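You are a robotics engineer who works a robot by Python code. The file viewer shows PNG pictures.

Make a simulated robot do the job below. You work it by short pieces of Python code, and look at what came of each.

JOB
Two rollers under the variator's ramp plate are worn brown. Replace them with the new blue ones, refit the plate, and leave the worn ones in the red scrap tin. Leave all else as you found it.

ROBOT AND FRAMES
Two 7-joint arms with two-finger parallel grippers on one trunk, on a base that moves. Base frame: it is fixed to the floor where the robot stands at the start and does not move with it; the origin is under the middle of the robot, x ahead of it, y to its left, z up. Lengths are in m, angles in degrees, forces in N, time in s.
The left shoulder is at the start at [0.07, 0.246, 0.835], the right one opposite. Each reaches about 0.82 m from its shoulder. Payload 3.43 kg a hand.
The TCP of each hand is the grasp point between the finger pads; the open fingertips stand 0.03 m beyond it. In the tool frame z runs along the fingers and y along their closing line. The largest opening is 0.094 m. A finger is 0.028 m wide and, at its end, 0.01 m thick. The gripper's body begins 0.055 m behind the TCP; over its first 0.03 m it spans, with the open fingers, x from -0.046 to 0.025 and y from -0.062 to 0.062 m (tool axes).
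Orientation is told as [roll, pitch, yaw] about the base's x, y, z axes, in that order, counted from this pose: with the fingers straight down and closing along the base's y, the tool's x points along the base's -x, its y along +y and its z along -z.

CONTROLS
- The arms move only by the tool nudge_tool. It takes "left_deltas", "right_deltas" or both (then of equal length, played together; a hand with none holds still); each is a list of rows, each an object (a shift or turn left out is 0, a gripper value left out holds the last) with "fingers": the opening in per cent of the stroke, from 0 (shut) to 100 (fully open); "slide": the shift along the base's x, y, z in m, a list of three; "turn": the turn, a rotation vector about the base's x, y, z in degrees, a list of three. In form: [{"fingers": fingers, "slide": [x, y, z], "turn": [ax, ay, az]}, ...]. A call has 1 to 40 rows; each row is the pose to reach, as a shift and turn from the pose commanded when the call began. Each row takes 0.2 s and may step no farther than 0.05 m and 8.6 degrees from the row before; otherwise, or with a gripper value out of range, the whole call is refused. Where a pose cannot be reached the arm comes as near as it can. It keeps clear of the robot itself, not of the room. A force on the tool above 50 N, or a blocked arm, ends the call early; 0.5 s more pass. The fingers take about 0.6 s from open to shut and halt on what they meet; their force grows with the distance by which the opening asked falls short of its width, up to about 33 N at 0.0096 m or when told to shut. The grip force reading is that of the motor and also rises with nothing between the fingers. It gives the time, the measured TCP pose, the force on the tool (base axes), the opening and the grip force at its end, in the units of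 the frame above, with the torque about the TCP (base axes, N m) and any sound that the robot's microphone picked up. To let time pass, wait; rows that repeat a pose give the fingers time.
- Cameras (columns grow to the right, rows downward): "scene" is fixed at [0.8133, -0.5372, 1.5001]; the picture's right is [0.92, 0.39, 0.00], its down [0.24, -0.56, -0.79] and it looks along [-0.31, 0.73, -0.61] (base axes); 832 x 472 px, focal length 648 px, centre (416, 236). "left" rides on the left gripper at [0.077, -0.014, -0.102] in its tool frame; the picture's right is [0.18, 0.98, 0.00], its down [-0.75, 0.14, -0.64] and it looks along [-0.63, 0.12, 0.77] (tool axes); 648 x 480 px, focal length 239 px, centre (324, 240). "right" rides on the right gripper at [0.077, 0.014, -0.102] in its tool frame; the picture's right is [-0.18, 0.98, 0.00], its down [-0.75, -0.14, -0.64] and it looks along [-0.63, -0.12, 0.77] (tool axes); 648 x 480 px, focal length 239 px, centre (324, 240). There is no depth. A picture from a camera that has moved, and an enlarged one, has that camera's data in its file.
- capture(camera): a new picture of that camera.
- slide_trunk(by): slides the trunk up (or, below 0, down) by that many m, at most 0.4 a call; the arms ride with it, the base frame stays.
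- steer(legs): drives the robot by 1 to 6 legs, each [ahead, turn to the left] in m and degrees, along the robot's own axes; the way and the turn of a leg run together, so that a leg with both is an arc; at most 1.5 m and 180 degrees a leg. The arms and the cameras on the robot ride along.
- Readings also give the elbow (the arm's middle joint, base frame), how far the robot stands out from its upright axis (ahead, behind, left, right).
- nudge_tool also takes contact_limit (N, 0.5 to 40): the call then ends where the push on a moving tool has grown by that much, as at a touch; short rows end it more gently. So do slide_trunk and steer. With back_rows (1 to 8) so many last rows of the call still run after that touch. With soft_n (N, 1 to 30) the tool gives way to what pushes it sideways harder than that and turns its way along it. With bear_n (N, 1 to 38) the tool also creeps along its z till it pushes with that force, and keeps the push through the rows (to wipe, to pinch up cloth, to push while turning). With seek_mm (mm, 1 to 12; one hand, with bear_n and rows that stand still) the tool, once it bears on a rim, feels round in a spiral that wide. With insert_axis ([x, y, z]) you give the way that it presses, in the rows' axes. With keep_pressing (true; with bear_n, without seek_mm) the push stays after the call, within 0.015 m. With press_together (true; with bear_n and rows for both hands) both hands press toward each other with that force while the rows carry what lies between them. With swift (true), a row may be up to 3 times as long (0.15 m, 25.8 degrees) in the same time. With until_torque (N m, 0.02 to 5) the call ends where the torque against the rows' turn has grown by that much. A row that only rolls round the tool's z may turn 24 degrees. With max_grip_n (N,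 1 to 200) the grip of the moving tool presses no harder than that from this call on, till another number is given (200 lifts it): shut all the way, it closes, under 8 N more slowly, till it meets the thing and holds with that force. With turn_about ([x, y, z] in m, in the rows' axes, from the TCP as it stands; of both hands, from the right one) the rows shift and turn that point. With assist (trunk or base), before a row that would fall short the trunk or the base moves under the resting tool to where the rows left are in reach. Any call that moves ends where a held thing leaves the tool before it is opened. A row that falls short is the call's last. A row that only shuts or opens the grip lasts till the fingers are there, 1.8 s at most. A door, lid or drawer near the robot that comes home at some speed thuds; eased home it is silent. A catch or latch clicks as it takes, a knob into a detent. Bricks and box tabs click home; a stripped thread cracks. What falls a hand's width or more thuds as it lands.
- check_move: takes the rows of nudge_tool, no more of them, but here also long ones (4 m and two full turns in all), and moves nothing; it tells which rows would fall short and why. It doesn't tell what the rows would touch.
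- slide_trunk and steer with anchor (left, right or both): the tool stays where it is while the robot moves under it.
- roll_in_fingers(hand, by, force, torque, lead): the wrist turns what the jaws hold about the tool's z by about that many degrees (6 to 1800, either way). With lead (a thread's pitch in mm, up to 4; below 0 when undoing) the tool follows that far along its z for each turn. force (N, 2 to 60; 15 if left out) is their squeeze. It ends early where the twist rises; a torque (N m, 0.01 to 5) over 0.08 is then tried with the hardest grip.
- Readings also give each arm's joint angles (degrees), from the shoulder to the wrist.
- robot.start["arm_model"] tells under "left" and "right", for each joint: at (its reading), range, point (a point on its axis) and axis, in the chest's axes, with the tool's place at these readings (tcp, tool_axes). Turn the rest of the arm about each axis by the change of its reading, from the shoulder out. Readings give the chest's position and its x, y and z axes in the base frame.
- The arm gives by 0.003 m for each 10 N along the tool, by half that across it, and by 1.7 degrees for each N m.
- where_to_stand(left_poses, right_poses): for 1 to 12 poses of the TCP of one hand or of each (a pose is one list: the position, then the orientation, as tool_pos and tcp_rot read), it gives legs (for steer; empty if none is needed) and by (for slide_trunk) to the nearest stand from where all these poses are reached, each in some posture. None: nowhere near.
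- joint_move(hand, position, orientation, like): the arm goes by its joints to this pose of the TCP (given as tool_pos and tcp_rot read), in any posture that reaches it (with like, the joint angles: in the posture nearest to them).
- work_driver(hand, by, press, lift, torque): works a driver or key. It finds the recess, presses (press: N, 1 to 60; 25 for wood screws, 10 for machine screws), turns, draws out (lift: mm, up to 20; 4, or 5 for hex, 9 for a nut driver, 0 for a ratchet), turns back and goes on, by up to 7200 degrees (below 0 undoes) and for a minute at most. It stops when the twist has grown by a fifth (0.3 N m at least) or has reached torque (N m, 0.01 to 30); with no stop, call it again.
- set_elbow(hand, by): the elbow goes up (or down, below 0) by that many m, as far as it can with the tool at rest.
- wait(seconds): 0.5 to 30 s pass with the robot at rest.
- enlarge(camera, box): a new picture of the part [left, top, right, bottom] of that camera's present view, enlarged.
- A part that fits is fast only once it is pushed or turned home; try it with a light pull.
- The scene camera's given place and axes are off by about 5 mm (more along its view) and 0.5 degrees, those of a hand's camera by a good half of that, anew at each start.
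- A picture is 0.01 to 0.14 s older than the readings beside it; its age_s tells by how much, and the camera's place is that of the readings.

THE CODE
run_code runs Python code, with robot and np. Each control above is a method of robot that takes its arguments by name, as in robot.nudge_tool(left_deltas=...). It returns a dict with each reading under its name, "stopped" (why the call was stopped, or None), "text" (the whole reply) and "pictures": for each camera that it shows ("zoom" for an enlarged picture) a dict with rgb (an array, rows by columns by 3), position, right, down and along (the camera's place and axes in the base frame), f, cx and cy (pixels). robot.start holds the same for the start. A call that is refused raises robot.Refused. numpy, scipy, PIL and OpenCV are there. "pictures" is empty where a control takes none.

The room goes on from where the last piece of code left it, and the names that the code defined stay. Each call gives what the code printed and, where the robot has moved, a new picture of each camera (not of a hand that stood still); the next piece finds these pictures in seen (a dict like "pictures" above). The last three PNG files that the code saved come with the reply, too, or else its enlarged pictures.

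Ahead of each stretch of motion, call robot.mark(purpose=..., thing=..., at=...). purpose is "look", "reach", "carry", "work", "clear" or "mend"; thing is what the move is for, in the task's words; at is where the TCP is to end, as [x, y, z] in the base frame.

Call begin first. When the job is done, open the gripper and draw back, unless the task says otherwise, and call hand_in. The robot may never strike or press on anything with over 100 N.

Request:
begin()

```text
The code runs in /workdir/runs/start0.
time: 0.0
left_tool_pos: [0.5095, 0.2909, 1.0657]
left_tcp_rot: [0.0, -0.1, 0.0]
left_contact_force: [0.2, -0.1, 0.8]
left_moment: [-0.01, -0.02, 0.0]
left_width: 0.0936
left_finger_force: 0.0
left_joint angles: [154.0, 4.9, 1.3, 37.9, 62.0, -156.6, 64.1]
left_elbow: [0.2217, 0.2693, 1.081]
right_tool_pos: [0.3929, -0.1589, 1.0659]
right_tcp_rot: [0.0, -0.1, 0.0]
right_contact_force: [-0.7, -0.6, 0.3]
right_moment: [0.01, 0.03, 0.01]
right_width: 0.0939
right_finger_force: 0.1
right_joint angles: [169.6, 19.5, 44.8, 72.8, 35.8, -146.1, 94.0]
right_elbow: [0.1467, -0.3231, 1.1037]
trunk travel left (down, up): [-0.415, 0.425]
robot x, y, heading: [0.005, 0.0017, 0.1]
stands out: [0.568, 0.272, 0.352, 0.403]
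chest position: [0.0015, -0.0003, 0.8343]
chest axes: [[1.0, 0.0, -0.0001], [0.0, 1.0, 0.0], [0.0001, 0.0, 1.0]]
at 0 s; pictures: scene, right, left
```

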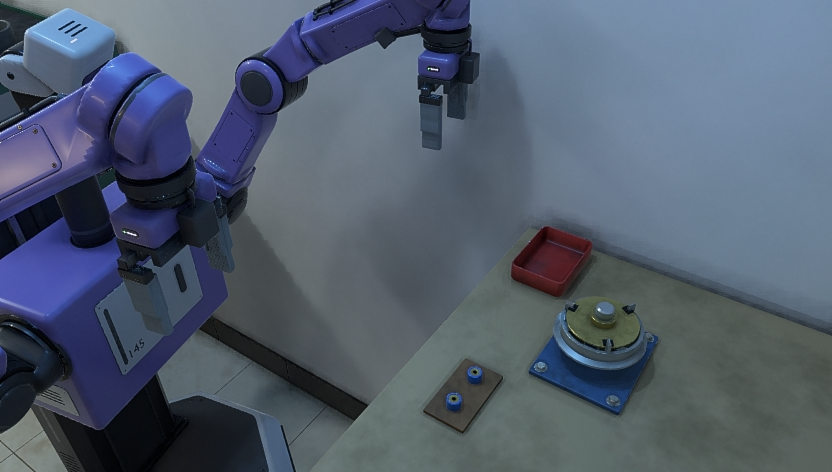

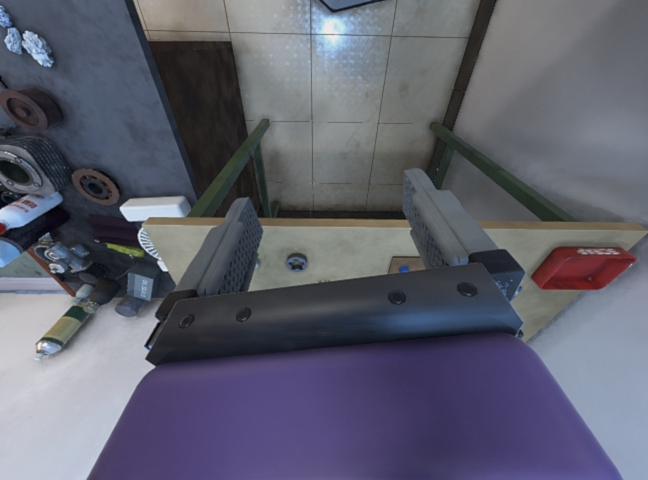

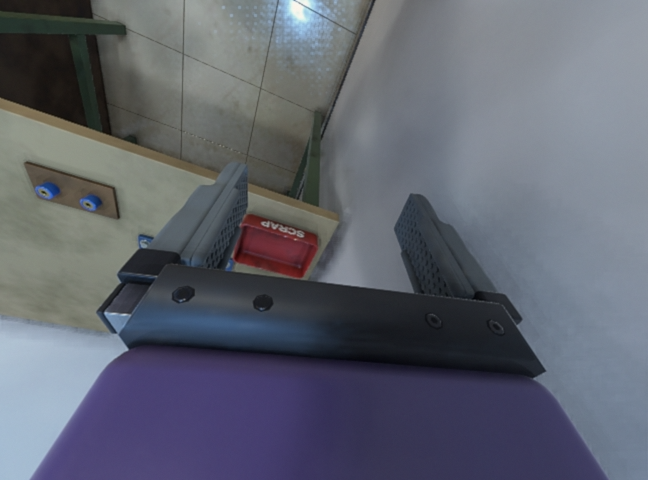

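```python
from PIL import Image
import json
print({k:v for k,v in robot.start.items() if k not in ('pictures','text')})
for c,p in robot.start['pictures'].items():
    print(c,{k:v for k,v in p.items() if k!='rgb'})
def save(r,name,cam='zoom'):
    p=r['pictures'][cam]; Image.fromarray(p['rgb']).save(name); return p
z1=save(robot.enlarge(camera='scene',box=[520,280,680,420]),'z1.png')
z2=save(robot.enlarge(camera='scene',box=[410,345,520,440]),'z2.png')
z3=save(robot.enlarge(camera='scene',box=[495,215,615,305]),'z3.png')
for z in (z1,z2,z3): print({k:v for k,v in z.items() if k!='rgb'}, z['rgb'].shape)
```

```text
{'stopped': None, 'time': 0.0, 'left_tool_pos': [0.5095, 0.2909, 1.0657], 'left_tcp_rot': [0.0, -0.1, 0.0], 'left_contact_force': [0.2, -0.1, 0.8], 'left_moment': [-0.01, -0.02, 0.0], 'left_width': 0.0936, 'left_finger_force': 0.0, 'left_joint angles': [154.0, 4.9, 1.3, 37.9, 62.0, -156.6, 64.1], 'left_elbow': [0.2217, 0.2693, 1.081], 'right_tool_pos': [0.3929, -0.1589, 1.0659], 'right_tcp_rot': [0.0, -0.1, 0.0], 'right_contact_force': [-0.7, -0.6, 0.3], 'right_moment': [0.01, 0.03, 0.01], 'right_width': 0.0939, 'right_finger_force': 0.1, 'right_joint angles': [169.6, 19.5, 44.8, 72.8, 35.8, -146.1, 94.0], 'right_elbow': [0.1467, -0.3231, 1.1037], 'trunk travel left (down, up)': [-0.415, 0.425], 'robot x, y, heading': [0.005, 0.0017, 0.1], 'stands out': [0.568, 0.272, 0.352, 0.403], 'chest position': [0.0015, -0.0003, 0.8343], 'chest axes': [[1.0, 0.0, -0.0001], [0.0, 1.0, 0.0], [0.0001, 0.0, 1.0]], 'arm_model': {'left': {'at': [154.04, 4.89, 1.27, 37.92, 61.99, -156.63, 64.07], 'range': [[-66.0, 170.0], [-23.0, 147.0], [-147.0, 147.0], [2.0, 144.0], [-164.0, 164.0], [-164.0, 164.0], [-172.0, 172.0]], 'point': [[0.0699, 0.1771, 0.0001], [0.0699, 0.2463, 0.0001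], [0.1078, 0.2537, 0.0779], [0.2228, 0.2703, 0.2466], [0.3057, 0.2781, 0.3201], [0.5097, 0.2903, 0.4199], [0.5097, 0.2903, 0.3649]], 'axis': [[0.0, -1.0, 0.0], [-0.8992, 0.0, 0.4376], [-0.436, -0.0853, -0.8959], [-0.0173, 0.9961, -0.0863], [-0.8969, -0.0537, -0.439], [-0.7794, -0.3786, 0.4993], [-0.0009, -0.0006, 1.0]], 'slides': [False, False, False, False, False, False, False], 'tcp': [0.5099, 0.2904, 0.2299], 'tool_axes': [[-1.0, 0.0003, -0.0009], [0.0004, 1.0, 0.0006], [0.0009, 0.0006, -1.0]]}, 'right': {'at': [169.6, 19.46, 44.82, 72.83, 35.83, -146.09, 93.96], 'range': [[-66.0, 170.0], [-23.0, 147.0], [-147.0, 147.0], [2.0, 144.0], [-164.0, 164.0], [-164.0, 164.0], [-172.0, 172.0]], 'point': [[0.0699, -0.1771, 0.0001], [0.0699, -0.2463, 0.0001], [0.0847, -0.2752, 0.0806], [0.1411, -0.3231, 0.2716], [0.2205, -0.2809, 0.3369], [0.3927, -0.1589, 0.4215], [0.3927, -0.1589, 0.3665]], 'axis': [[0.0, -1.0, 0.0], [0.9836, 0.0, -0.1804], [0.1701, -0.3332, 0.9274], [-0.6507, 0.6687, 0.3597], [0.7573, 0.5366, 0.3723], [0.864, 0.0597, -0.5], [0.0002, 0.0, -1.0]], 'slides': [False, False, False, False, False, False, False], 'tcp': [0.3928, -0.1589, 0.2315], 'tool_axes': [[-1.0, 0.0, -0.0002], [0.0, 1.0, 0.0], [0.0002, 0.0, -1.0]]}}}
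scene {'position': array([ 0.8133, -0.5372,  1.5001]), 'right': array([0.9198, 0.3923, 0.    ]), 'down': array([ 0.2384, -0.559 , -0.7942]), 'along': array([-0.3115,  0.7305, -0.6077]), 'f': 648.4, 'cx': 416.0, 'cy': 236.0, 'age_s': 0.08}
right {'position': array([ 0.3161, -0.1436,  1.1688]), 'right': array([ 0.1853,  0.9827, -0.0021]), 'down': array([ 0.753 , -0.1405,  0.6428]), 'along': array([ 0.6314, -0.1207, -0.766 ]), 'f': 239.1, 'cx': 324.0, 'cy': 240.0, 'age_s': 0.07}
left {'position': array([0.4319, 0.2752, 1.167 ]), 'right': array([-1.827e-01,  9.832e-01,  6.000e-04]), 'down': array([0.7537, 0.1397, 0.6422]), 'along': array([ 0.6313,  0.1178, -0.7666]), 'f': 239.1, 'cx': 324.0, 'cy': 240.0, 'age_s': 0.098}
{'position': array([ 0.8133, -0.5372,  1.5001]), 'right': array([0.9198, 0.3923, 0.    ]), 'down': array([ 0.2384, -0.559 , -0.7942]), 'along': array([-0.3115,  0.7305, -0.6077]), 'f': 2186.1, 'cx': -204.3, 'cy': -148.3, 'age_s': 0.08} (472, 832, 3)
{'position': array([ 0.8133, -0.5372,  1.5001]), 'right': array([0.9198, 0.3923, 0.    ]), 'down': array([ 0.2384, -0.559 , -0.7942]), 'along': array([-0.3115,  0.7305, -0.6077]), 'f': 3221.5, 'cx': 172.5, 'cy': -541.6, 'age_s': 0.08} (472, 832, 3)
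{'position': array([ 0.8133, -0.5372,  1.5001]), 'right': array([0.9198, 0.3923, 0.    ]), 'down': array([ 0.2384, -0.559 , -0.7942]), 'along': array([-0.3115,  0.7305, -0.6077]), 'f': 3400.5, 'cx': -313.0, 'cy': 110.1, 'age_s': 0.08} (472, 832, 3)
at 0 s; pictures: z1.png, z2.png, z3.png
```

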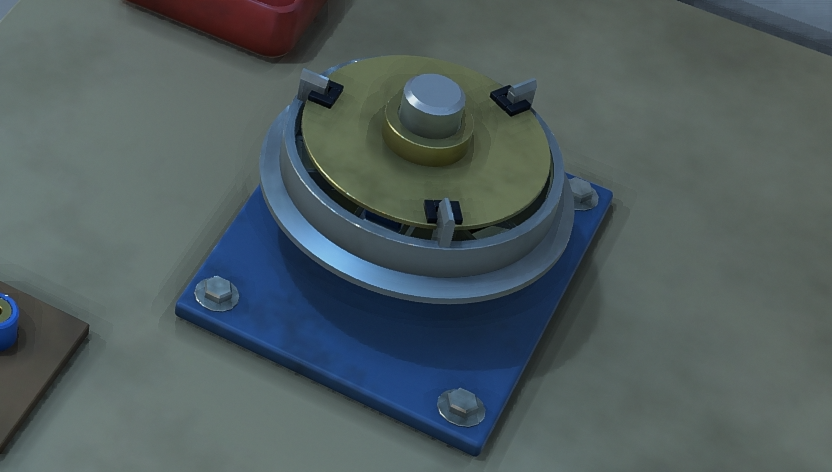

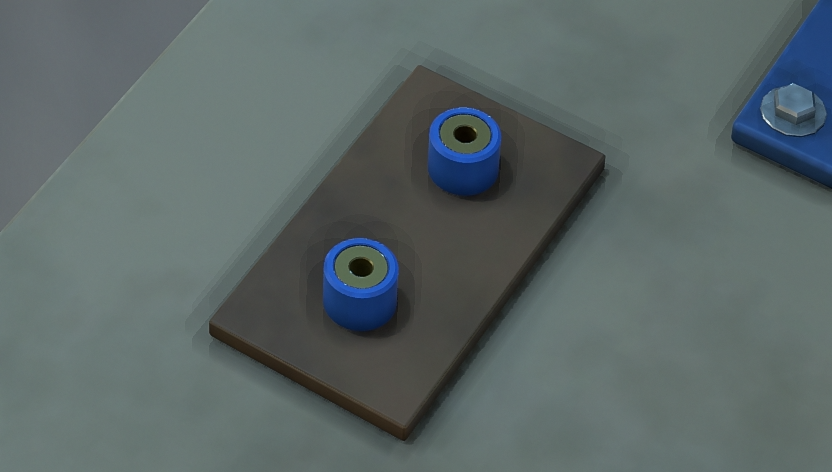

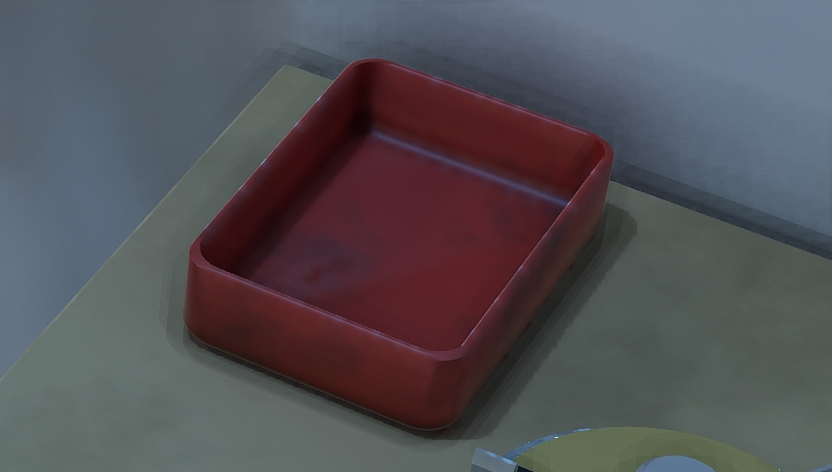

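```python
z4=save(robot.enlarge(camera='scene',box=[545,285,665,375]),'z1.png')
zl=save(robot.enlarge(camera='left',box=[10,140,170,260]),'z2.png')
zr=save(robot.enlarge(camera='right',box=[230,200,470,320]),'z3.png')
for z in (z4,zl,zr): print({k:v for k,v in z.items() if k!='rgb'}, z['rgb'].shape)
```

```text
{'position': array([ 0.8133, -0.5372,  1.5001]), 'right': array([0.9198, 0.3923, 0.    ]), 'down': array([ 0.2384, -0.559 , -0.7942]), 'along': array([-0.3115,  0.7305, -0.6077]), 'f': 3400.5, 'cx': -575.2, 'cy': -257.0, 'age_s': 0.08} (472, 832, 3)
{'position': array([0.4319, 0.2752, 1.167 ]), 'right': array([-1.827e-01,  9.832e-01,  6.000e-04]), 'down': array([0.7537, 0.1397, 0.6422]), 'along': array([ 0.6313,  0.1178, -0.7666]), 'f': 956.4, 'cx': 1260.0, 'cy': 400.0, 'age_s': 0.098} (480, 648, 3)
{'position': array([ 0.3161, -0.1436,  1.1688]), 'right': array([ 0.1853,  0.9827, -0.0021]), 'down': array([ 0.753 , -0.1405,  0.6428]), 'along': array([ 0.6314, -0.1207, -0.766 ]), 'f': 645.5, 'cx': 253.8, 'cy': 186.0, 'age_s': 0.07} (480, 648, 3)
at 0 s; pictures: z1.png, z2.png, z3.png
```

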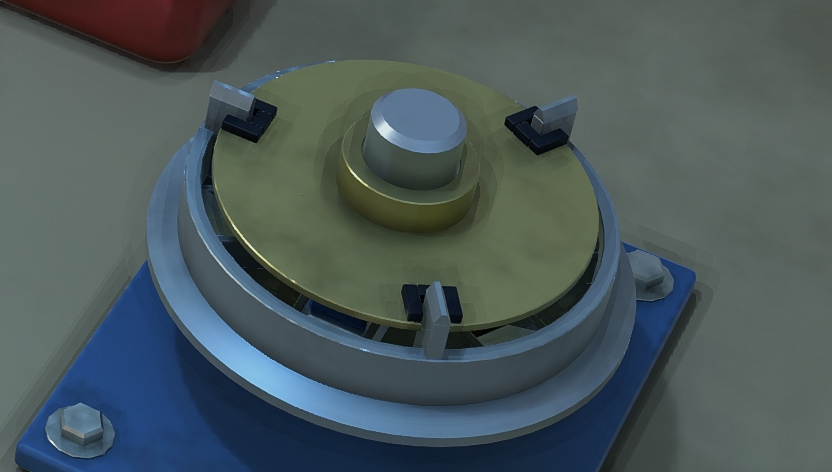

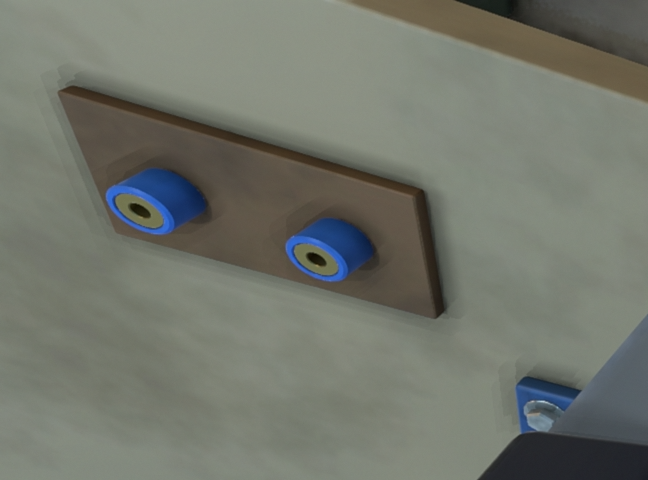

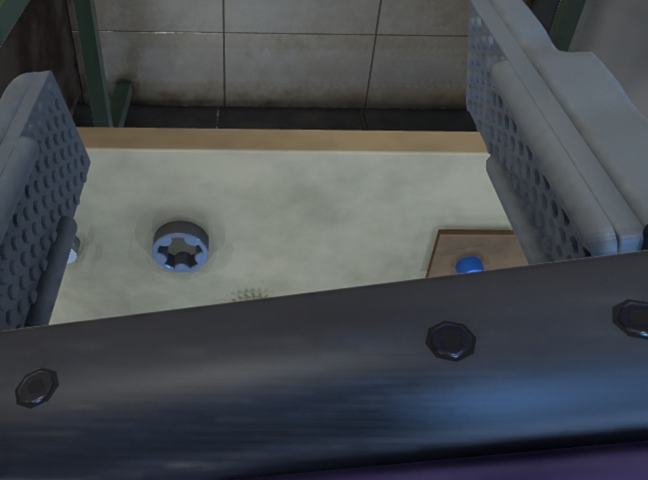

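```python
def ray(p,u,v):
    d=np.array(p['along'])+np.array(p['right'])*(u-p['cx'])/p['f']+np.array(p['down'])*(v-p['cy'])/p['f']
    return np.array(p['position'],float),d/np.linalg.norm(d)
def onz(p,u,v,z):
    o,d=ray(p,u,v); return o+d*(z-o[2])/d[2]
def tri(*obs):
    A=np.zeros((3,3));b=np.zeros(3);rs=[]
    for p,u,v in obs:
        o,d=ray(p,u,v);M=np.eye(3)-np.outer(d,d);A+=M;b+=M@o;rs.append((o,M))
    x=np.linalg.solve(A,b); return x.round(4),[round(float(np.linalg.norm(M@(x-o))),4) for o,M in rs]
def proj(p,X):
    d=np.array(X)-np.array(p['position']); z=d@np.array(p['along'])
    return np.array([p['cx']+p['f']*(d@np.array(p['right']))/z,p['cy']+p['f']*(d@np.array(p['down']))/z])
print('roller A top',tri((z2,361,267),(zl,139,210)))
print('roller B top',tri((z2,465,134),(zl,316,259)))
print('board c1',tri((z2,210,322),(zl,59,92),(zr,439,230)))
print('board c2',tri((z2,419,66),(zl,416,195)))
print('board c3',tri((z2,605,155),(zl,437,318)))
print('board c4',tri((z2,406,428),(zl,116,233)))
print('bolt',tri((z2,795,98),(zl,539,417)))
S=robot.start['pictures']['scene'];L0=robot.start['pictures']['left'];R0=robot.start['pictures']['right']
print('table corner',tri((z3,284,66),(L0,340,221)), tri((z3,284,66),(R0,647,229)))
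```

```text
roller A top (array([ 0.6587, -0.0665,  0.8785]), [0.0026, 0.0026])
roller B top (array([ 0.6687, -0.0171,  0.878 ]), [0.0019, 0.0019])
board c1 (array([ 0.6262, -0.0825,  0.8642]), [0.0034, 0.0038, 0.0027])
board c2 (array([0.6465, 0.0132, 0.8622]), [0.002, 0.002])
board c3 (array([0.7007, 0.0025, 0.8636]), [0.0016, 0.0016])
board c4 (array([ 0.6812, -0.0957,  0.8651]), [0.0027, 0.0027])
bolt (array([0.7407, 0.0325, 0.8711]), [0.0021, 0.0021])
table corner (array([0.6473, 0.3413, 0.8505]), [0.001, 0.001]) (array([0.6483, 0.3323, 0.8559]), [0.0002, 0.0002])
at 0 s; pictures: none, as the robot has not moved
```

```python
cs=[onz(z1,176,305,0.864),onz(z1,478,447,0.864),onz(z1,613,192,0.864)]
print(cs, np.linalg.norm(cs[0]-cs[1]),np.linalg.norm(cs[2]-cs[1]))
C=(cs[0]+cs[2])/2; print(C)
def vert(p,u,v,xy):
    o,d=ray(p,u,v); t=((np.array(xy[:2])-o[:2])@d[:2])/(d[:2]@d[:2]); return o+t*d
print('shaft top',vert(z4,418,117,C))
print('hub top',vert(z4,410,159,C))
print('plate',vert(z4,406,194,C))
for nm,pp,px,X in [('roller',z2,75,[0.6587,-0.0665,0.878]),('shaft',z4,98,vert(z4,418,117,C)),('hub',z4,141,vert(z4,410,159,C)),('plate',z4,388,vert(z4,406,194,C)),('wall',z4,440,vert(z4,406,220,C))]:
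    print(nm,px/pp['f']*((np.array(X)-pp['position'])@pp['along']))
print('tin',[onz(z3,u,v,0.885).round(3) for u,v in [(190,258),(452,362),(614,148),(368,55)]])
print('tin b',[onz(z3,u,v,0.856).round(3) for u,v in [(187,332),(445,431)]])
print('ring',onz(zr,180,252,0.87), onz(zr,75,250,0.86), onz(zr,250,296,0.856))
print('table edge',[onz(R0,u,v,0.856).round(3) for u,v in [(143,224),(647,229),(330,226)]],[onz(S,u,v,0.856).round(3) for u,v in [(311,471),(530,228),(831,340)]])
```

```text
[array([0.72925155, 0.0251522 , 0.864     ]), array([0.8445629 , 0.00375036, 0.864     ]), array([0.87374055, 0.15006061, 0.864     ])] 0.1172806278658454 0.14919123255964944
[0.80149605 0.08760641 0.864     ]
shaft top [0.80004102 0.08757553 0.94592729]
hub top [0.80053567 0.08758679 0.93242573]
plate [0.80154593 0.08760734 0.92118548]
roller 0.017927698742821668
shaft 0.022977605071895425
hub 0.033393779487531826
plate 0.09263729749755678
wall 0.10564329623898938
tin [array([0.655, 0.195, 0.885]), array([0.733, 0.18 , 0.885]), array([0.755, 0.292, 0.885]), array([0.678, 0.309, 0.885])]
tin b [array([0.656, 0.197, 0.856]), array([0.734, 0.185, 0.856])]
ring [ 0.60942377 -0.24920658  0.87      ] [ 0.60423604 -0.32264018  0.86      ] [ 0.67758944 -0.21527943  0.856     ]
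table edge [array([ 0.487, -0.475,  0.856]), array([0.648, 0.332, 0.856]), array([ 0.546, -0.178,  0.856])] [array([ 0.544, -0.203,  0.856]), array([0.649, 0.331, 0.856]), array([1.09 , 0.244, 0.856])]
at 0 s; pictures: none, as the robot has not moved
```

```python
z5=robot.enlarge(camera='scene',box=[565,325,645,365])['pictures']['zoom']
im=(np.clip((z5['rgb']/255.)**0.55,0,1)*255).astype(np.uint8)
Image.fromarray(im).save('z1.png')
r=robot.where_to_stand(left_poses=[[0.80,0.088,0.95,0,0,0],[0.66,-0.066,0.9,0,0,0],[0.705,0.244,0.92,0,0,0]],right_poses=[[0.80,0.088,0.955,0,0,30],[0.80,0.088,1.03,0,0,30]])
print(r['text'])
r=robot.where_to_stand(left_poses=[[0.80,0.088,0.95,0,0,0],[0.66,-0.066,0.9,0,0,0],[0.705,0.244,0.92,0,0,0]])
print(r['text'])
r=robot.check_move(left_deltas=[{'slide':[0.1,-0.2,0.0]},{'slide':[0.29,-0.2,-0.05]}])
print(r)
for z in (0.1,0.15,0.2,0.25,0.3): print(z,onz(S,283,428,z).round(3),onz(R0,332,12,z).round(3),onz(S,200,397,z).round(3),onz(S,268,413,z).round(3))
```

```text
legs: [[0.0, 11.3], [0.3824, 0.0], [0.0, -11.3]]
by: 0.2
legs: [[0.3, 0.0]]
by: 0.1
{'stopped': None, 'text': 'left hand would fall short: row 1, 2 (row 1: joint 6 at its end (1 is at the shoulder); short by 0.189 m and 1.0 degrees; no clear posture reaches the last pose from here; it does with the base 0.2 m ahead and 0.0 to the left and the trunk moved by 0.3; with assist the robot looks for a place from which the rows are in reach)', 'left hand would fall short': 'row 1, 2 (row 1: joint 6 at its end (1 is at the shoulder); short by 0.189 m and 1.0 degrees; no clear posture reaches the last pose from here; it does with the base 0.2 m ahead and 0.0 to the left and the trunk moved by 0.3; with assist the robot looks for a place from which the rows are in reach)', 'pictures':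 {}}
0.1 [0.1   0.268 0.1  ] [ 0.254 -0.108  0.1  ] [-0.159  0.265  0.1  ] [0.038 0.292 0.1  ]
0.15 [0.125 0.239 0.15 ] [ 0.257 -0.109  0.15 ] [-0.124  0.236  0.15 ] [0.066 0.262 0.15 ]
0.2 [0.151 0.21  0.2  ] [ 0.26  -0.111  0.2  ] [-0.089  0.207  0.2  ] [0.094 0.233 0.2  ]
0.25 [0.176 0.181 0.25 ] [ 0.263 -0.113  0.25 ] [-0.054  0.179  0.25 ] [0.121 0.203 0.25 ]
0.3 [0.202 0.153 0.3  ] [ 0.265 -0.115  0.3  ] [-0.02  0.15  0.3 ] [0.149 0.174 0.3  ]
at 0 s; pictures: scene, z1.png
```

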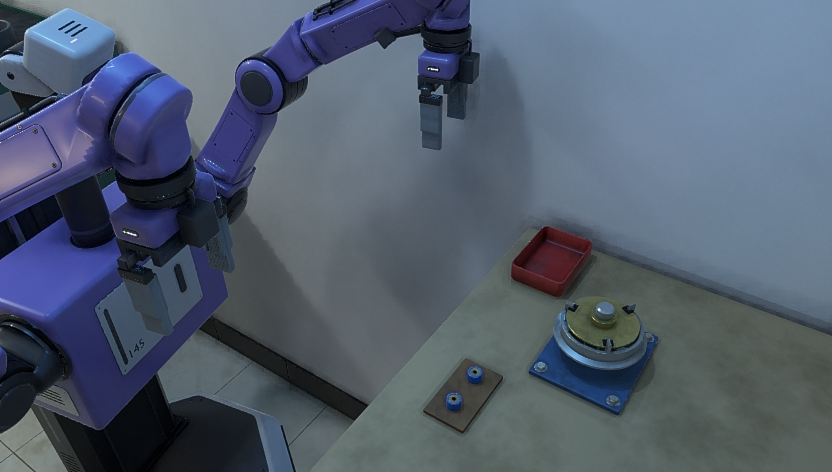

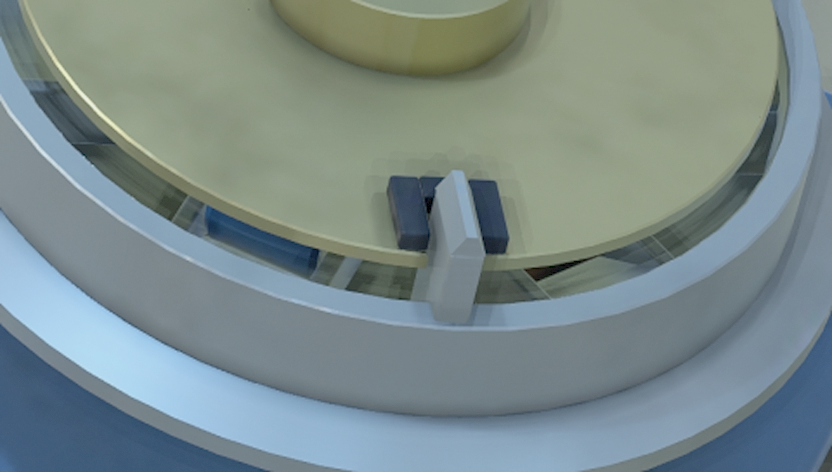

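```python
from scipy.spatial.transform import Rotation as Rot
from scipy.optimize import least_squares
th=np.radians(11.3)
def uv(p): return np.array([p[0]*np.cos(th)-p[1]*np.sin(th),p[0]*np.sin(th)+p[1]*np.cos(th)]).round(3)
print('baseboard', [uv(onz(S,u,v,0)) for u,v in [(200,330),(290,383),(355,420)]],[uv(onz(R0,u,v,0)) for u,v in [(481,0),(448,100)]],[uv(onz(L0,u,v,0)) for u,v in [(372,0),(330,110)]])
print('baseboard top', tri((S,300,372),(R0,470,75)))
print('legs',uv(onz(R0,435,127,0)),uv(onz(R0,266,122,0)),uv(onz(L0,318,113,0)), uv(onz(L0,125,29,0)))
AM=robot.start['arm_model']
def fk(hand,q):
    m=AM[hand];R=np.eye(3);t=np.zeros(3);pts=[]
    for i in range(7):
        p=np.array(m['point'][i]);a=np.array(m['axis'][i]);a=a/np.linalg.norm(a)
        pts.append(R@p+t)
        Ri=Rot.from_rotvec(a*np.radians(q[i]-m['at'][i])).as_matrix()
        t=t+R@(p-Ri@p);R=R@Ri
    return R@np.array(m['tcp'])+t,R@np.array(m['tool_axes']).T,np.array(pts)
R00=np.diag([-1.,1,-1])
def rpy2R(r): return Rot.from_euler('xyz',r,degrees=True).as_matrix()@R00
def R2rpy(R): return Rot.from_matrix(R@R00.T).as_euler('xyz',degrees=True)
for h in ('left','right'):
    p,R,pts=fk(h,AM[h]['at']);print(p,R2rpy(R),np.linalg.norm(pts[3]-pts[1]),np.linalg.norm(pts[5]-pts[3]))
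print(fk('left',[0,0,0,0,0,0,0]))
save(robot.enlarge(camera='scene',box=[0,130,330,472]),'z1.png');
```

```text
baseboard [array([-0.495,  0.451]), array([-0.109,  0.455]), array([0.131, 0.461])] [array([0.228, 0.461]), array([0.531, 0.451])] [array([0.21, 0.47]), array([0.578, 0.467])]
baseboard top (array([0.3885, 0.0369, 0.7276]), [0.0276, 0.0276])
legs [0.639 0.429] [ 0.627 -0.34 ] [0.609 0.423] [ 0.612 -0.332]
[0.5099 0.2904 0.2299] [ 0.0343852  -0.0515593  -0.02006899] 0.291061265028516 0.335774477886572
[ 0.3928 -0.1589  0.2315] [ 0.         -0.01145916  0.        ] 0.2909981615062199 0.33575915475233137
(array([ 0.0701371 ,  0.24628329, -0.81391529]), array([[-1.00000042e+00, -6.92879706e-05,  1.87245272e-04],
       [-1.69809213e-04,  1.00000025e+00,  1.00367411e-04],
       [-1.87442289e-04,  9.99944064e-05, -1.00000056e+00]]), array([[ 6.99000000e-02,  1.77100000e-01,  1.00000000e-04],
       [ 6.99000000e-02,  2.46300000e-01,  1.00000000e-04],
       [ 6.98806188e-02,  2.46296096e-01, -8.67562583e-02],
       [ 4.03235163e-02,  2.46271272e-01, -2.89454623e-01],
       [ 6.99913822e-02,  2.46259438e-01, -3.96484140e-01],
       [ 7.00149692e-02,  2.46304125e-01, -6.23915179e-01],
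       [ 7.00333282e-02,  2.46250702e-01, -6.78915150e-01]]))
at 0 s; pictures: z1.png
```

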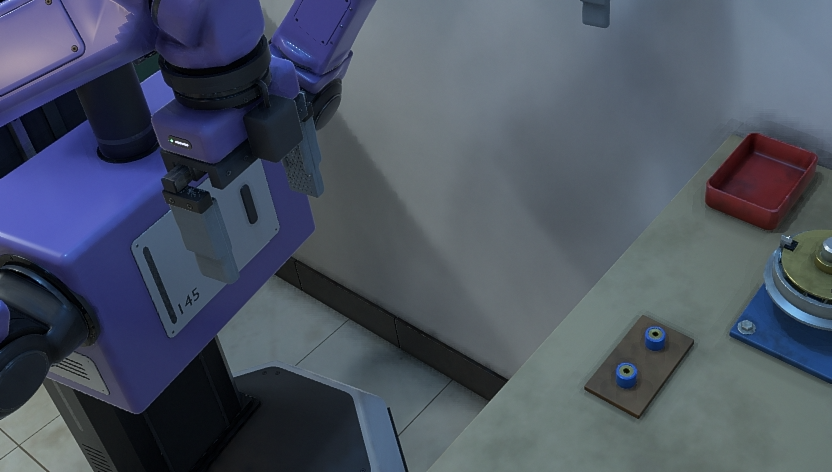

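```python
f=lambda x: np.r_[proj(S,[x[0],-x[1],x[2]])-[100,428],proj(S,[x[0],x[1],x[2]])-[228,297]]
print('chest corner',least_squares(f,[0.15,0.15,0.7]).x)
def ik(hand,p,R,q0,w=0.02,qref=None):
    rg=np.array(AM[hand]['range']);lo=rg[:,0]+3;hi=rg[:,1]-3
    qref=q0 if qref is None else qref
    def res(q):
        pp,RR,_=fk(hand,q)
        return np.r_[(pp-p)*1000,np.degrees(Rot.from_matrix(RR@R.T).as_rotvec())*2,w*(q-qref)]
    s=least_squares(res,np.clip(q0,lo+.1,hi-.1),bounds=(lo,hi),max_nfev=60)
    return s.x,np.linalg.norm(s.fun[:6])
def stand_eval(bx,by,hd,dz,poses):
    Rb=Rot.from_euler('z',hd,degrees=True).as_matrix();o=np.array([bx,by,0.8343+dz])
    last={h:np.array(AM[h]['at']) for h in AM}
    for nm,h,p,R in poses:
        q,e=ik(h,Rb.T@(np.array(p)-o),Rb.T@R,last[h])
        el=Rb@fk(h,q)[2][3]+o
        if e<1: last[h]=q
        print(f'  {nm:10s} err {e:5.1f} q',q.round(0),'elbow',el.round(2),'v',uv(el)[1])
def tilt(yaw,t): return Rot.from_euler('z',yaw,degrees=True).as_matrix()@Rot.from_euler('y',t,degrees=True).as_matrix()@R00
poses=[('plate','right',[0.80,0.088,0.955],tilt(30,0)),('plateup','right',[0.80,0.088,1.02],tilt(30,0)),
('var0','left',[0.80,0.088,0.94],tilt(0,0)),('var-60','left',[0.80,0.088,0.94],tilt(-60,0)),('tin','left',[0.705,0.244,0.91],tilt(-30,0)),
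('board','left',[0.66,-0.066,0.9],tilt(-90,0)),('board+45','left',[0.66,-0.066,0.9],tilt(-90,45)),('board-45','left',[0.66,-0.066,0.9],tilt(-90,-45))]
import time
for st in [(0.30,-0.08,5,0.3),(0.30,-0.08,5,0.4)]:
    t=time.time();print(st);stand_eval(*st,poses);print(time.time()-t)
```

```text
chest corner [0.12297587 0.1625223  0.65463297]
(0.3, -0.08, 5, 0.3)
  plate      err   0.0 q [119. -20.  47.  57. -11. -82.  53.] elbow [ 0.62 -0.18  1.24] v -0.054
  plateup    err   0.0 q [124. -19.  50.  55.  -6. -91.  55.] elbow [ 0.61 -0.18  1.27] v -0.061
  var0       err   0.1 q [145. -20.   5.  97.  33. -55.  12.] elbow [0.54 0.09 1.34] v 0.19
  var-60     err   0.0 q [143.  -8.  13.  97.  11. -53. -34.] elbow [0.55 0.14 1.34] v 0.247
  tin        err   0.0 q [151.   2.  -6. 120.  12. -36. -35.] elbow [0.51 0.2  1.37] v 0.296
  board      err   0.0 q [151. -20.  38. 113.   4. -38. -38.] elbow [0.51 0.07 1.36] v 0.167
  board+45   err   0.1 q [ 113.  -20.   56.   87.  -22. -121.   37.] elbow [0.61 0.07 1.22] v 0.189
  board-45   err   0.0 q [ 86.  46.  76. 125. -74. -41. -14.] elbow [0.55 0.38 1.11] v 0.478
1.7092995643615723
(0.3, -0.08, 5, 0.4)
  plate      err   0.0 q [103. -20.  48.  54. -27. -75.  54.] elbow [ 0.64 -0.18  1.28] v -0.048
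  plateup    err   0.0 q [111. -18.  52.  57. -22. -81.  56.] elbow [ 0.64 -0.19  1.31] v -0.059
  var0       err   0.1 q [130. -20.   3.  94.  28. -41.   9.] elbow [0.58 0.09 1.39] v 0.203
  var-60     err   0.0 q [129.  -9.  12.  94.   4. -40. -35.] elbow [0.59 0.14 1.39] v 0.253
  tin        err   0.0 q [133.   5.  -4. 115.   5. -21. -36.] elbow [0.58 0.22 1.41] v 0.327
  board      err   0.0 q [129. -20.  34. 108. -31. -29. -16.] elbow [0.58 0.08 1.38] v 0.189
  board+45   err   0.1 q [  92.  -20.   53.   77.  -37. -123.   41.] elbow [0.62 0.07 1.23] v 0.194
  board-45   err   0.0 q [ 67.  43.  79. 116. -86. -38. -22.] elbow [0.54 0.37 1.14] v 0.465
0.8275423049926758
at 0 s; pictures: none, as the robot has not moved
```

```python
Cv=np.array([0.801,0.0876])
for u,v,z in [(436,283,0.935),(232,84,0.935),(560,100,0.935)]:
    p=onz(z4,u,v,z);d=p[:2]-Cv;print(np.degrees(np.arctan2(d[1],d[0])),np.linalg.norm(d))
def virt(hand,st,poses):
    bx,by,hd,dz=st
    Rb=Rot.from_euler('z',hd,degrees=True).as_matrix();o=np.array([bx,by,dz])
    p0=np.array(robot.start[hand+'_tool_pos']);Rs=rpy2R(robot.start[hand+'_tcp_rot'])
    rows=[]
    for p,R in poses:
        pp=Rb.T@(np.array(p)-o);RR=Rb.T@R
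        rows.append({'slide':(pp-p0).tolist(),'turn':np.degrees(Rot.from_matrix(RR@Rs.T).as_rotvec()).tolist()})
    return robot.check_move(**{hand+'_deltas':rows})['text']
LP=[([0.826,0.07,1.0],tilt(-36,0)),([0.826,0.07,0.935],tilt(-36,0)),([0.826,0.07,1.0],tilt(-36,0)),([0.705,0.244,0.92],tilt(-20,0)),
    ([0.78,0.08,1.0],tilt(24,0)),([0.66,-0.066,0.95],tilt(-40,45)),([0.66,-0.066,0.89],tilt(-40,45)),([0.66,-0.066,0.89],tilt(-40,-45)),([0.66,-0.066,0.9],tilt(50,0))]
RP=[([0.80,0.088,1.03],tilt(30,0)),([0.80,0.088,0.955],tilt(30,0)),([0.80,0.088,1.03],tilt(30,0)),([0.80,-0.25,1.03],tilt(30,0))]
for st in [(0.30,-0.08,5,0.3),(0.32,-0.05,0,0.3),(0.33,-0.08,0,0.25),(0.30,-0.08,10,0.3),(0.30,-0.08,5,0.2)]:
    print(st);print('  ',virt('left',st,LP));print('  ',virt('right',st,RP))
```

```text
-73.33763478041256 0.042567173728124366
172.02048558247017 0.04507391752519205
47.356561086709966 0.04300800466516116
(0.3, -0.08, 5, 0.3)
   every row is in reach
   every row is in reach
(0.32, -0.05, 0, 0.3)
   every row is in reach
   every row is in reach
(0.33, -0.08, 0, 0.25)
   left hand would fall short: row 8, 9 (row 8: joint 1, 4 at its end (1 is at the shoulder); short by 0.001 m and 13.0 degrees; another posture of the arm reaches the last pose; with assist the robot looks for a place from which the rows are in reach)
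   every row is in reach
(0.3, -0.08, 10, 0.3)
   every row is in reach
   every row is in reach
(0.3, -0.08, 5, 0.2)
   every row is in reach
   every row is in reach
at 0 s; pictures: scene
```

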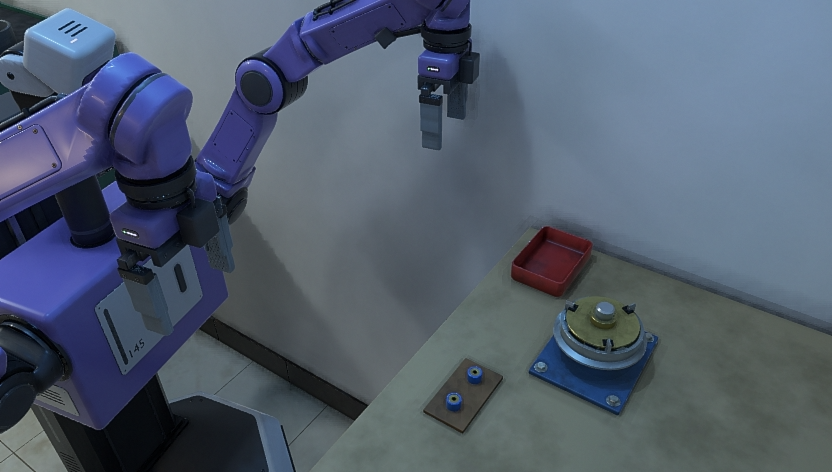

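```python
for z in (0.7,0.8,0.9): print(z,[uv(onz(R0,u,v,z)) for u,v in [(133,0),(195,195)]])
def show(r,keys=None):
    print(r['text'])
robot.mark(purpose='reach',thing="variator's ramp plate",at=[0.80,0.088,0.955])
r=robot.slide_trunk(by=0.28,anchor='both');show(r)
```

```text
0.7 [array([ 0.299, -0.346]), array([ 0.605, -0.363])]
0.8 [array([ 0.307, -0.289]), array([ 0.548, -0.302])]
0.9 [array([ 0.316, -0.232]), array([ 0.491, -0.242])]
time: 4.5
left_tool_pos: [0.5099, 0.2903, 1.0644]
left_tcp_rot: [0.0, -0.1, 0.0]
left_contact_force: [-0.1, 0.2, 0.0]
left_moment: [0.0, 0.0, 0.01]
left_width: 0.0936
left_finger_force: 0.0
left_joint angles: [159.8, 3.4, -4.2, 95.7, 19.2, -75.4, 16.8]
left_elbow: [0.1962, 0.2648, 1.3754]
right_tool_pos: [0.394, -0.1584, 1.0653]
right_tcp_rot: [0.0, -0.1, 0.0]
right_contact_force: [-0.2, -0.1, -0.3]
right_moment: [0.02, 0.0, 0.0]
right_width: 0.0939
right_finger_force: 0.0
right_joint angles: [154.2, 40.8, 46.5, 120.3, -20.7, -91.2, 82.9]
right_elbow: [0.1904, -0.4166, 1.3149]
trunk travel left (down, up): [-0.695, 0.145]
robot x, y, heading: [0.005, 0.0017, 0.1]
stands out: [0.561, 0.272, 0.352, 0.496]
chest position: [-0.0001, 0.0007, 1.1132]
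chest axes: [[1.0, 0.0, -0.0001], [0.0, 1.0, 0.0], [0.0001, 0.0, 1.0]]
at 5 s; pictures: scene
```

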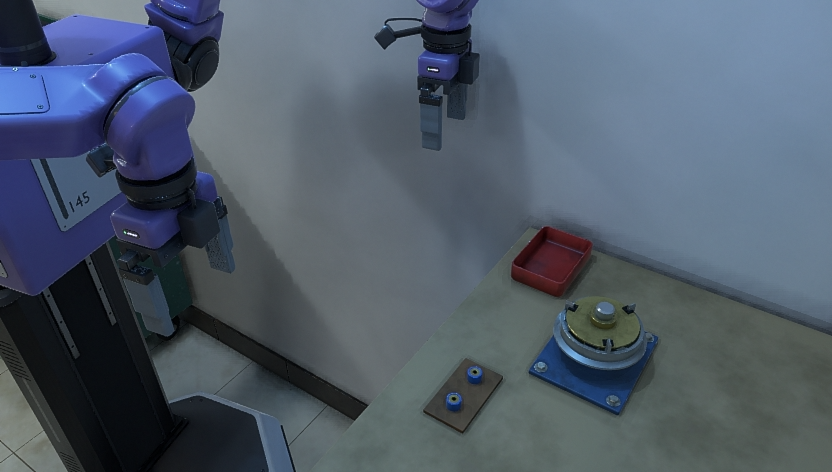

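```python
r=robot.steer(legs=[[0.08,-16],[0.165,0],[0.08,16]]);show(r)
```

```text
time: 8.3
left_tool_pos: [0.8299, 0.223, 1.0646]
left_tcp_rot: [0.0, -0.1, 0.0]
left_contact_force: [0.0, -0.2, -0.5]
left_moment: [0.01, 0.0, 0.0]
left_width: 0.0936
left_finger_force: 0.1
left_joint angles: [159.9, 3.4, -4.3, 95.7, 19.2, -75.5, 16.8]
left_elbow: [0.5126, 0.1993, 1.3739]
right_tool_pos: [0.7138, -0.2272, 1.0645]
right_tcp_rot: [0.0, 0.0, 0.0]
right_contact_force: [0.2, -0.1, -0.9]
right_moment: [0.01, 0.03, 0.01]
right_width: 0.0939
right_finger_force: 0.0
right_joint angles: [154.5, 40.8, 46.4, 120.4, -20.6, -91.2, 82.8]
right_elbow: [0.5065, -0.4871, 1.3151]
trunk travel left (down, up): [-0.693, 0.147]
robot x, y, heading: [0.3205, -0.07, -0.0]
stands out: [0.562, 0.272, 0.353, 0.496]
chest position: [0.3207, -0.0682, 1.1132]
chest axes: [[1.0, 0.0005, -0.001], [-0.0005, 1.0, -0.0004], [0.001, 0.0004, 1.0]]
at 8 s; pictures: scene, right, left
```

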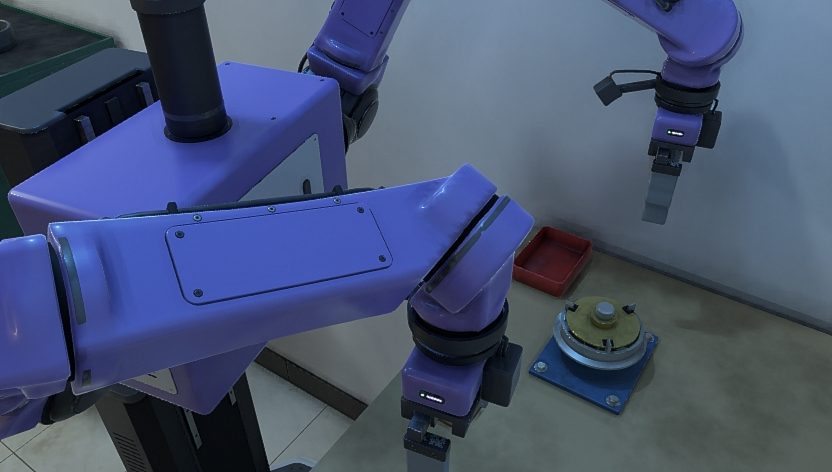

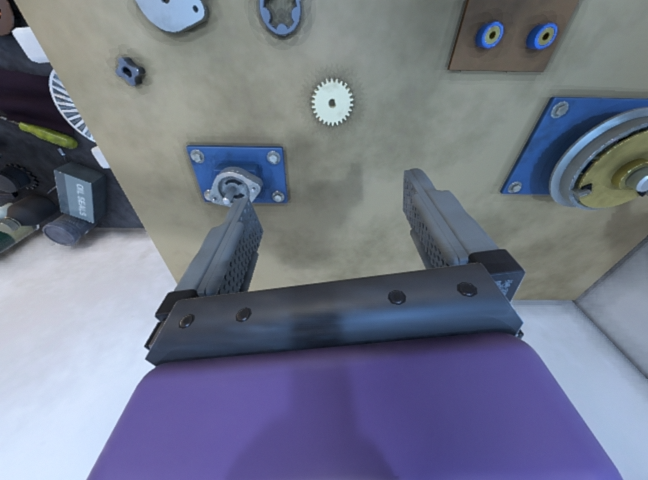

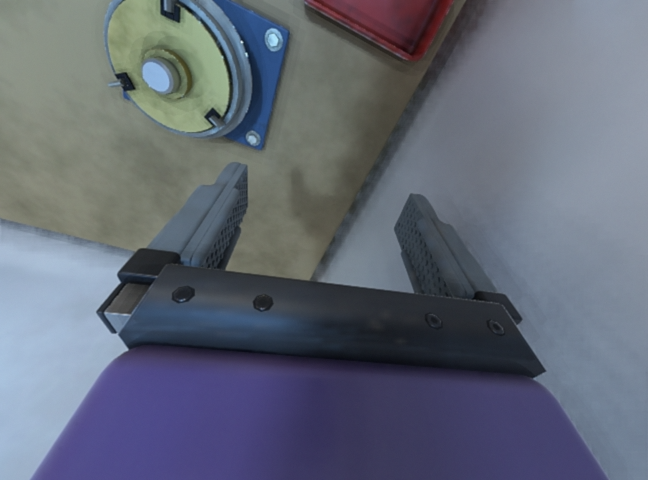

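```python
L1=seen['left'];R1=seen['right'];S1=seen['scene']
zl1=save(robot.enlarge(camera='left',box=[85,0,285,150]),'z1.png')
zr1=save(robot.enlarge(camera='right',box=[488,90,648,210]),'z2.png')
zr2=save(robot.enlarge(camera='right',box=[440,0,590,100]),'z3.png')
```

```text
at 8 s; pictures: z1.png, z2.png, z3.png
```

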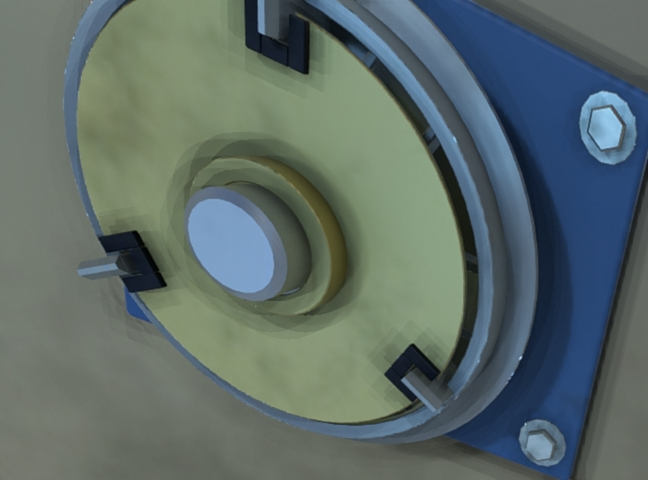

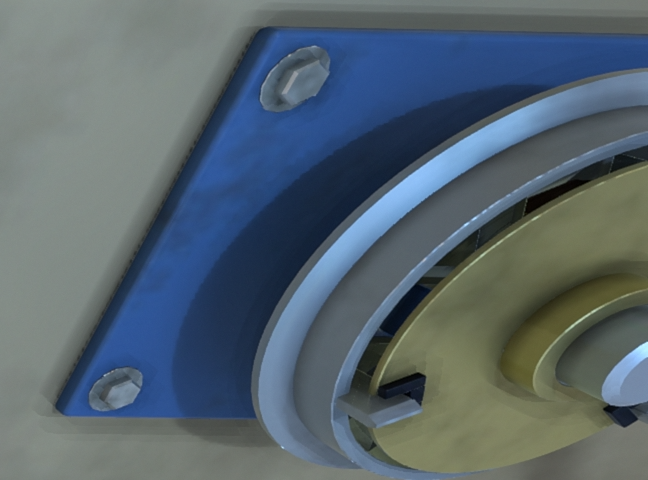

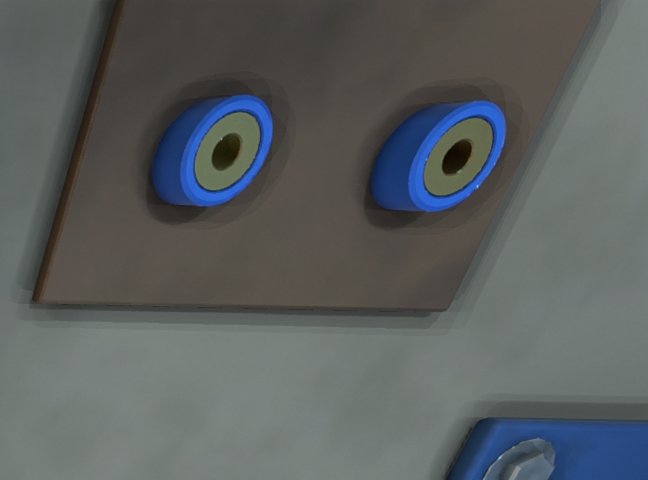

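```python
print('shaft top',tri((z4,418,117),(zl1,231,245)))
print('rib -73 tip',tri((z4,437,290),(zl1,100,272),(zr1,398,416)))
print('roller A',tri((z2,361,267),(zl,139,210),(zr2,226,152)), tri((zl,139,210),(zr2,226,152)))
print('roller B',tri((z2,465,134),(zl,316,259),(zr2,457,156)), tri((zl,316,259),(zr2,457,156)))
print('bolt near-left',tri((z1,218,289),(zr1,305,81)))
print('bolt right',tri((z1,462,399),(zr1,123,394)))
print('bolt far',tri((z1,583,190),(zl1,538,445)))
def fitcircle(obs,z=None,r=None,x0=(0.8,0.088,0.93,0.016)):
    def res(x):
        out=[]
        for p,pts in obs:
            for u,v in pts:
                X=onz(p,u,v,x[2] if z is None else z);out.append(np.hypot(X[0]-x[0],X[1]-x[1])-(x[3] if r is None else r))
        return np.array(out)*1000
    s=least_squares(res,x0,x_scale=0.001);return s.x.round(4),np.abs(s.fun).max().round(2)
print('hub top',fitcircle([(z4,[(342,155),(360,188),(410,204),(460,195),(480,168),(365,118)]),(zl1,[(235,157),(290,185),(325,235),(329,280),(295,314),(200,170)]),(zr1,[(533,375),(560,332),(610,300),(645,291)])]))
print('plate',fitcircle([(z4,[(213,165),(250,255),(330,310),(500,322),(580,270),(599,215),(450,72),(360,60),(290,75)]),(zl1,[(78,100),(90,190),(200,345),(270,405),(340,423),(455,345),(464,280),(440,175),(370,70)]),(zr1,[(640,167),(530,217),(430,295),(385,355),(375,440),(440,472),(560,448)])],x0=(0.8,0.088,0.92,0.046)))
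```

```text
shaft top (array([0.7987, 0.0859, 0.9471]), [0.0014, 0.0014])
rib -73 tip (array([0.8134, 0.0446, 0.9355]), [0.0004, 0.0015, 0.0012])
roller A (array([ 0.659 , -0.0641,  0.8799]), [0.0026, 0.0041, 0.0037]) (array([ 0.6573, -0.0631,  0.8819]), [0.0034, 0.0034])
roller B (array([ 0.6689, -0.0153,  0.8795]), [0.0021, 0.0032, 0.0032]) (array([ 0.6675, -0.0144,  0.8811]), [0.0028, 0.0028])
bolt near-left (array([0.7427, 0.0353, 0.871 ]), [0.0019, 0.0019])
bolt right (array([0.8356, 0.016 , 0.8736]), [0.0012, 0.0012])
bolt far (array([0.8601, 0.1394, 0.8696]), [0.0022, 0.0022])
hub top (array([0.7998, 0.0861, 0.9363, 0.0162]), np.float64(3.08))
plate (array([0.8003, 0.0873, 0.9247, 0.0448]), np.float64(4.83))
at 8 s; pictures: none, as the robot has not moved
```

```python
state={}
def upd(r):
    for h in ('left','right'):
        if h+'_tool_pos' in r: state[h]=(np.array(r[h+'_tool_pos']),rpy2R(r[h+'_tcp_rot']),r[h+'_width'])
    return r
upd(r)
def brief(r):
    print('t',r.get('time'),'stopped:',r.get('stopped'))
    for h in ('left','right'):
        if h+'_tool_pos' in r: print(' ',h,r[h+'_tool_pos'],r[h+'_tcp_rot'],'F',r[h+'_contact_force'],'M',r[h+'_moment'],'w',r[h+'_width'],'gf',r[h+'_finger_force'],'elbow',r.get(h+'_elbow'),'q',r.get(h+'_joint angles'))
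    known=('time','left_','right_','trunk travel','robot x','stands out','chest')
    for l in r['text'].split('\n'):
        if not l.startswith(known): print('  >',l)
def dense(hand,wps,v,w,blend):
    p0,R0_,_=state[hand]
    P=[np.r_[0,0,0,0,0,0.]];Rs=[R0_];ps=[p0];fs=[None]
    for wp in wps:
        ps.append(np.array(wp[0],float));Rs.append(wp[1]);fs.append(wp[2] if len(wp)>2 else None)
    T=[0];out=[np.zeros(6)];F=[np.nan]
    for i in range(1,len(ps)):
        rv=Rot.from_matrix(Rs[i]@Rs[i-1].T).as_rotvec()
        vi=wps[i-1][3] if len(wps[i-1])>3 else v
        dur=max(np.linalg.norm(ps[i]-ps[i-1])/vi,np.degrees(np.linalg.norm(rv))/w,0.05)
        n=max(2,int(dur*20))
        for k in range(1,n+1):
            s=k/n;R=Rot.from_rotvec(rv*s).as_matrix()@Rs[i-1]
            out.append(np.r_[ps[i-1]+(ps[i]-ps[i-1])*s-p0,np.degrees(Rot.from_matrix(R@R0_.T).as_rotvec())]);T.append(T[-1]+dur/n);F.append(np.nan if fs[i] is None else fs[i])
    T=np.array(T);out=np.array(out)
    tt=np.arange(-blend/2,T[-1]+blend/2+0.05,0.05)
    X=np.array([np.interp(tt,T,out[:,j]) for j in range(6)]).T
    k=max(1,int(blend/0.05))
    from scipy.ndimage import uniform_filter1d
    X=uniform_filter1d(X,k,axis=0,mode='nearest');X[-1]=out[-1]
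    FF=np.array(F)[np.clip(np.searchsorted(T,tt),1,len(T)-1)]
    return tt-tt[0],X,FF
def plan(left=None,right=None,v=0.035,w=7.0,blend=1.5):
    D={h:dense(h,wps,v,w,blend) for h,wps in (('left',left),('right',right)) if wps}
    n=int(np.ceil(max(d[0][-1] for d in D.values())))
    kw={}
    for h,(tt,X,FF) in D.items():
        rows=[]
        for k in range(1,n+1):
            t=tt[-1]*k/n;x=[np.interp(t,tt,X[:,j]) for j in range(6)]
            row={'slide':[round(float(a),5) for a in x[:3]],'turn':[round(float(a),3) for a in x[3:]]}
            f=FF[min(np.searchsorted(tt,t),len(tt)-1)]
            if not np.isnan(f): row['fingers']=float(f)
            rows.append(row)
        kw[h+'_deltas']=rows
    return kw
def go(left=None,right=None,v=0.035,w=7.0,blend=1.5,check=True,**opt):
    kw=plan(left,right,v,w,blend)
    if check:
        c=robot.check_move(**kw)['text']
        if 'every row is in reach' not in c: print('CHECK:',c);return None
    r=upd(robot.nudge_tool(**kw,**opt));brief(r);return r
def pct(wd): return wd/0.094*100
robot.mark(purpose='reach',thing="variator's ramp plate",at=[0.80,0.087,0.957])
r=go(left=[([0.72,0.215,1.064],tilt(-20,0),pct(0.05)),([0.655,0.20,1.04],tilt(-38,0))],right=[([0.76,-0.08,1.06],tilt(25,0),pct(0.044)),([0.80,0.087,1.005],tilt(47,0))])
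```

```text
t 9.9 stopped: stopped in row 1 (left hand): the arm was blocked (forearm on something outside); the commanded pose is now the measured one
  left [0.8294, 0.22, 1.065] [0.2, 0.0, -0.2] F [0.5, 0.5, -0.6] M [0.0, 0.0, 0.02] w 0.0936 gf 0.0 elbow [0.5169, 0.3139, 1.338] q [156.3, 30.5, 18.9, 95.7, -12.0, -85.7, 45.0]
  right [0.7125, -0.2292, 1.0641] [0.1, -0.1, 0.0] F [0.8, -0.3, -0.4] M [0.0, 0.02, -0.03] w 0.0939 gf 0.0 elbow [0.5065, -0.4871, 1.3151] q [154.5, 40.8, 46.4, 120.4, -20.6, -91.3, 82.8]
  > left joints allow a turn about the tool's z of: [280.0, -170.0]
  > right joints allow a turn about the tool's z of: [110.0, -320.0]
  > the left forearm leant on something, up to 29 N
  > stops so far: 1
  > stopped in row 1 (left hand): the arm was blocked (forearm on something outside); the commanded pose is now the measured one
at 10 s; pictures: scene
```

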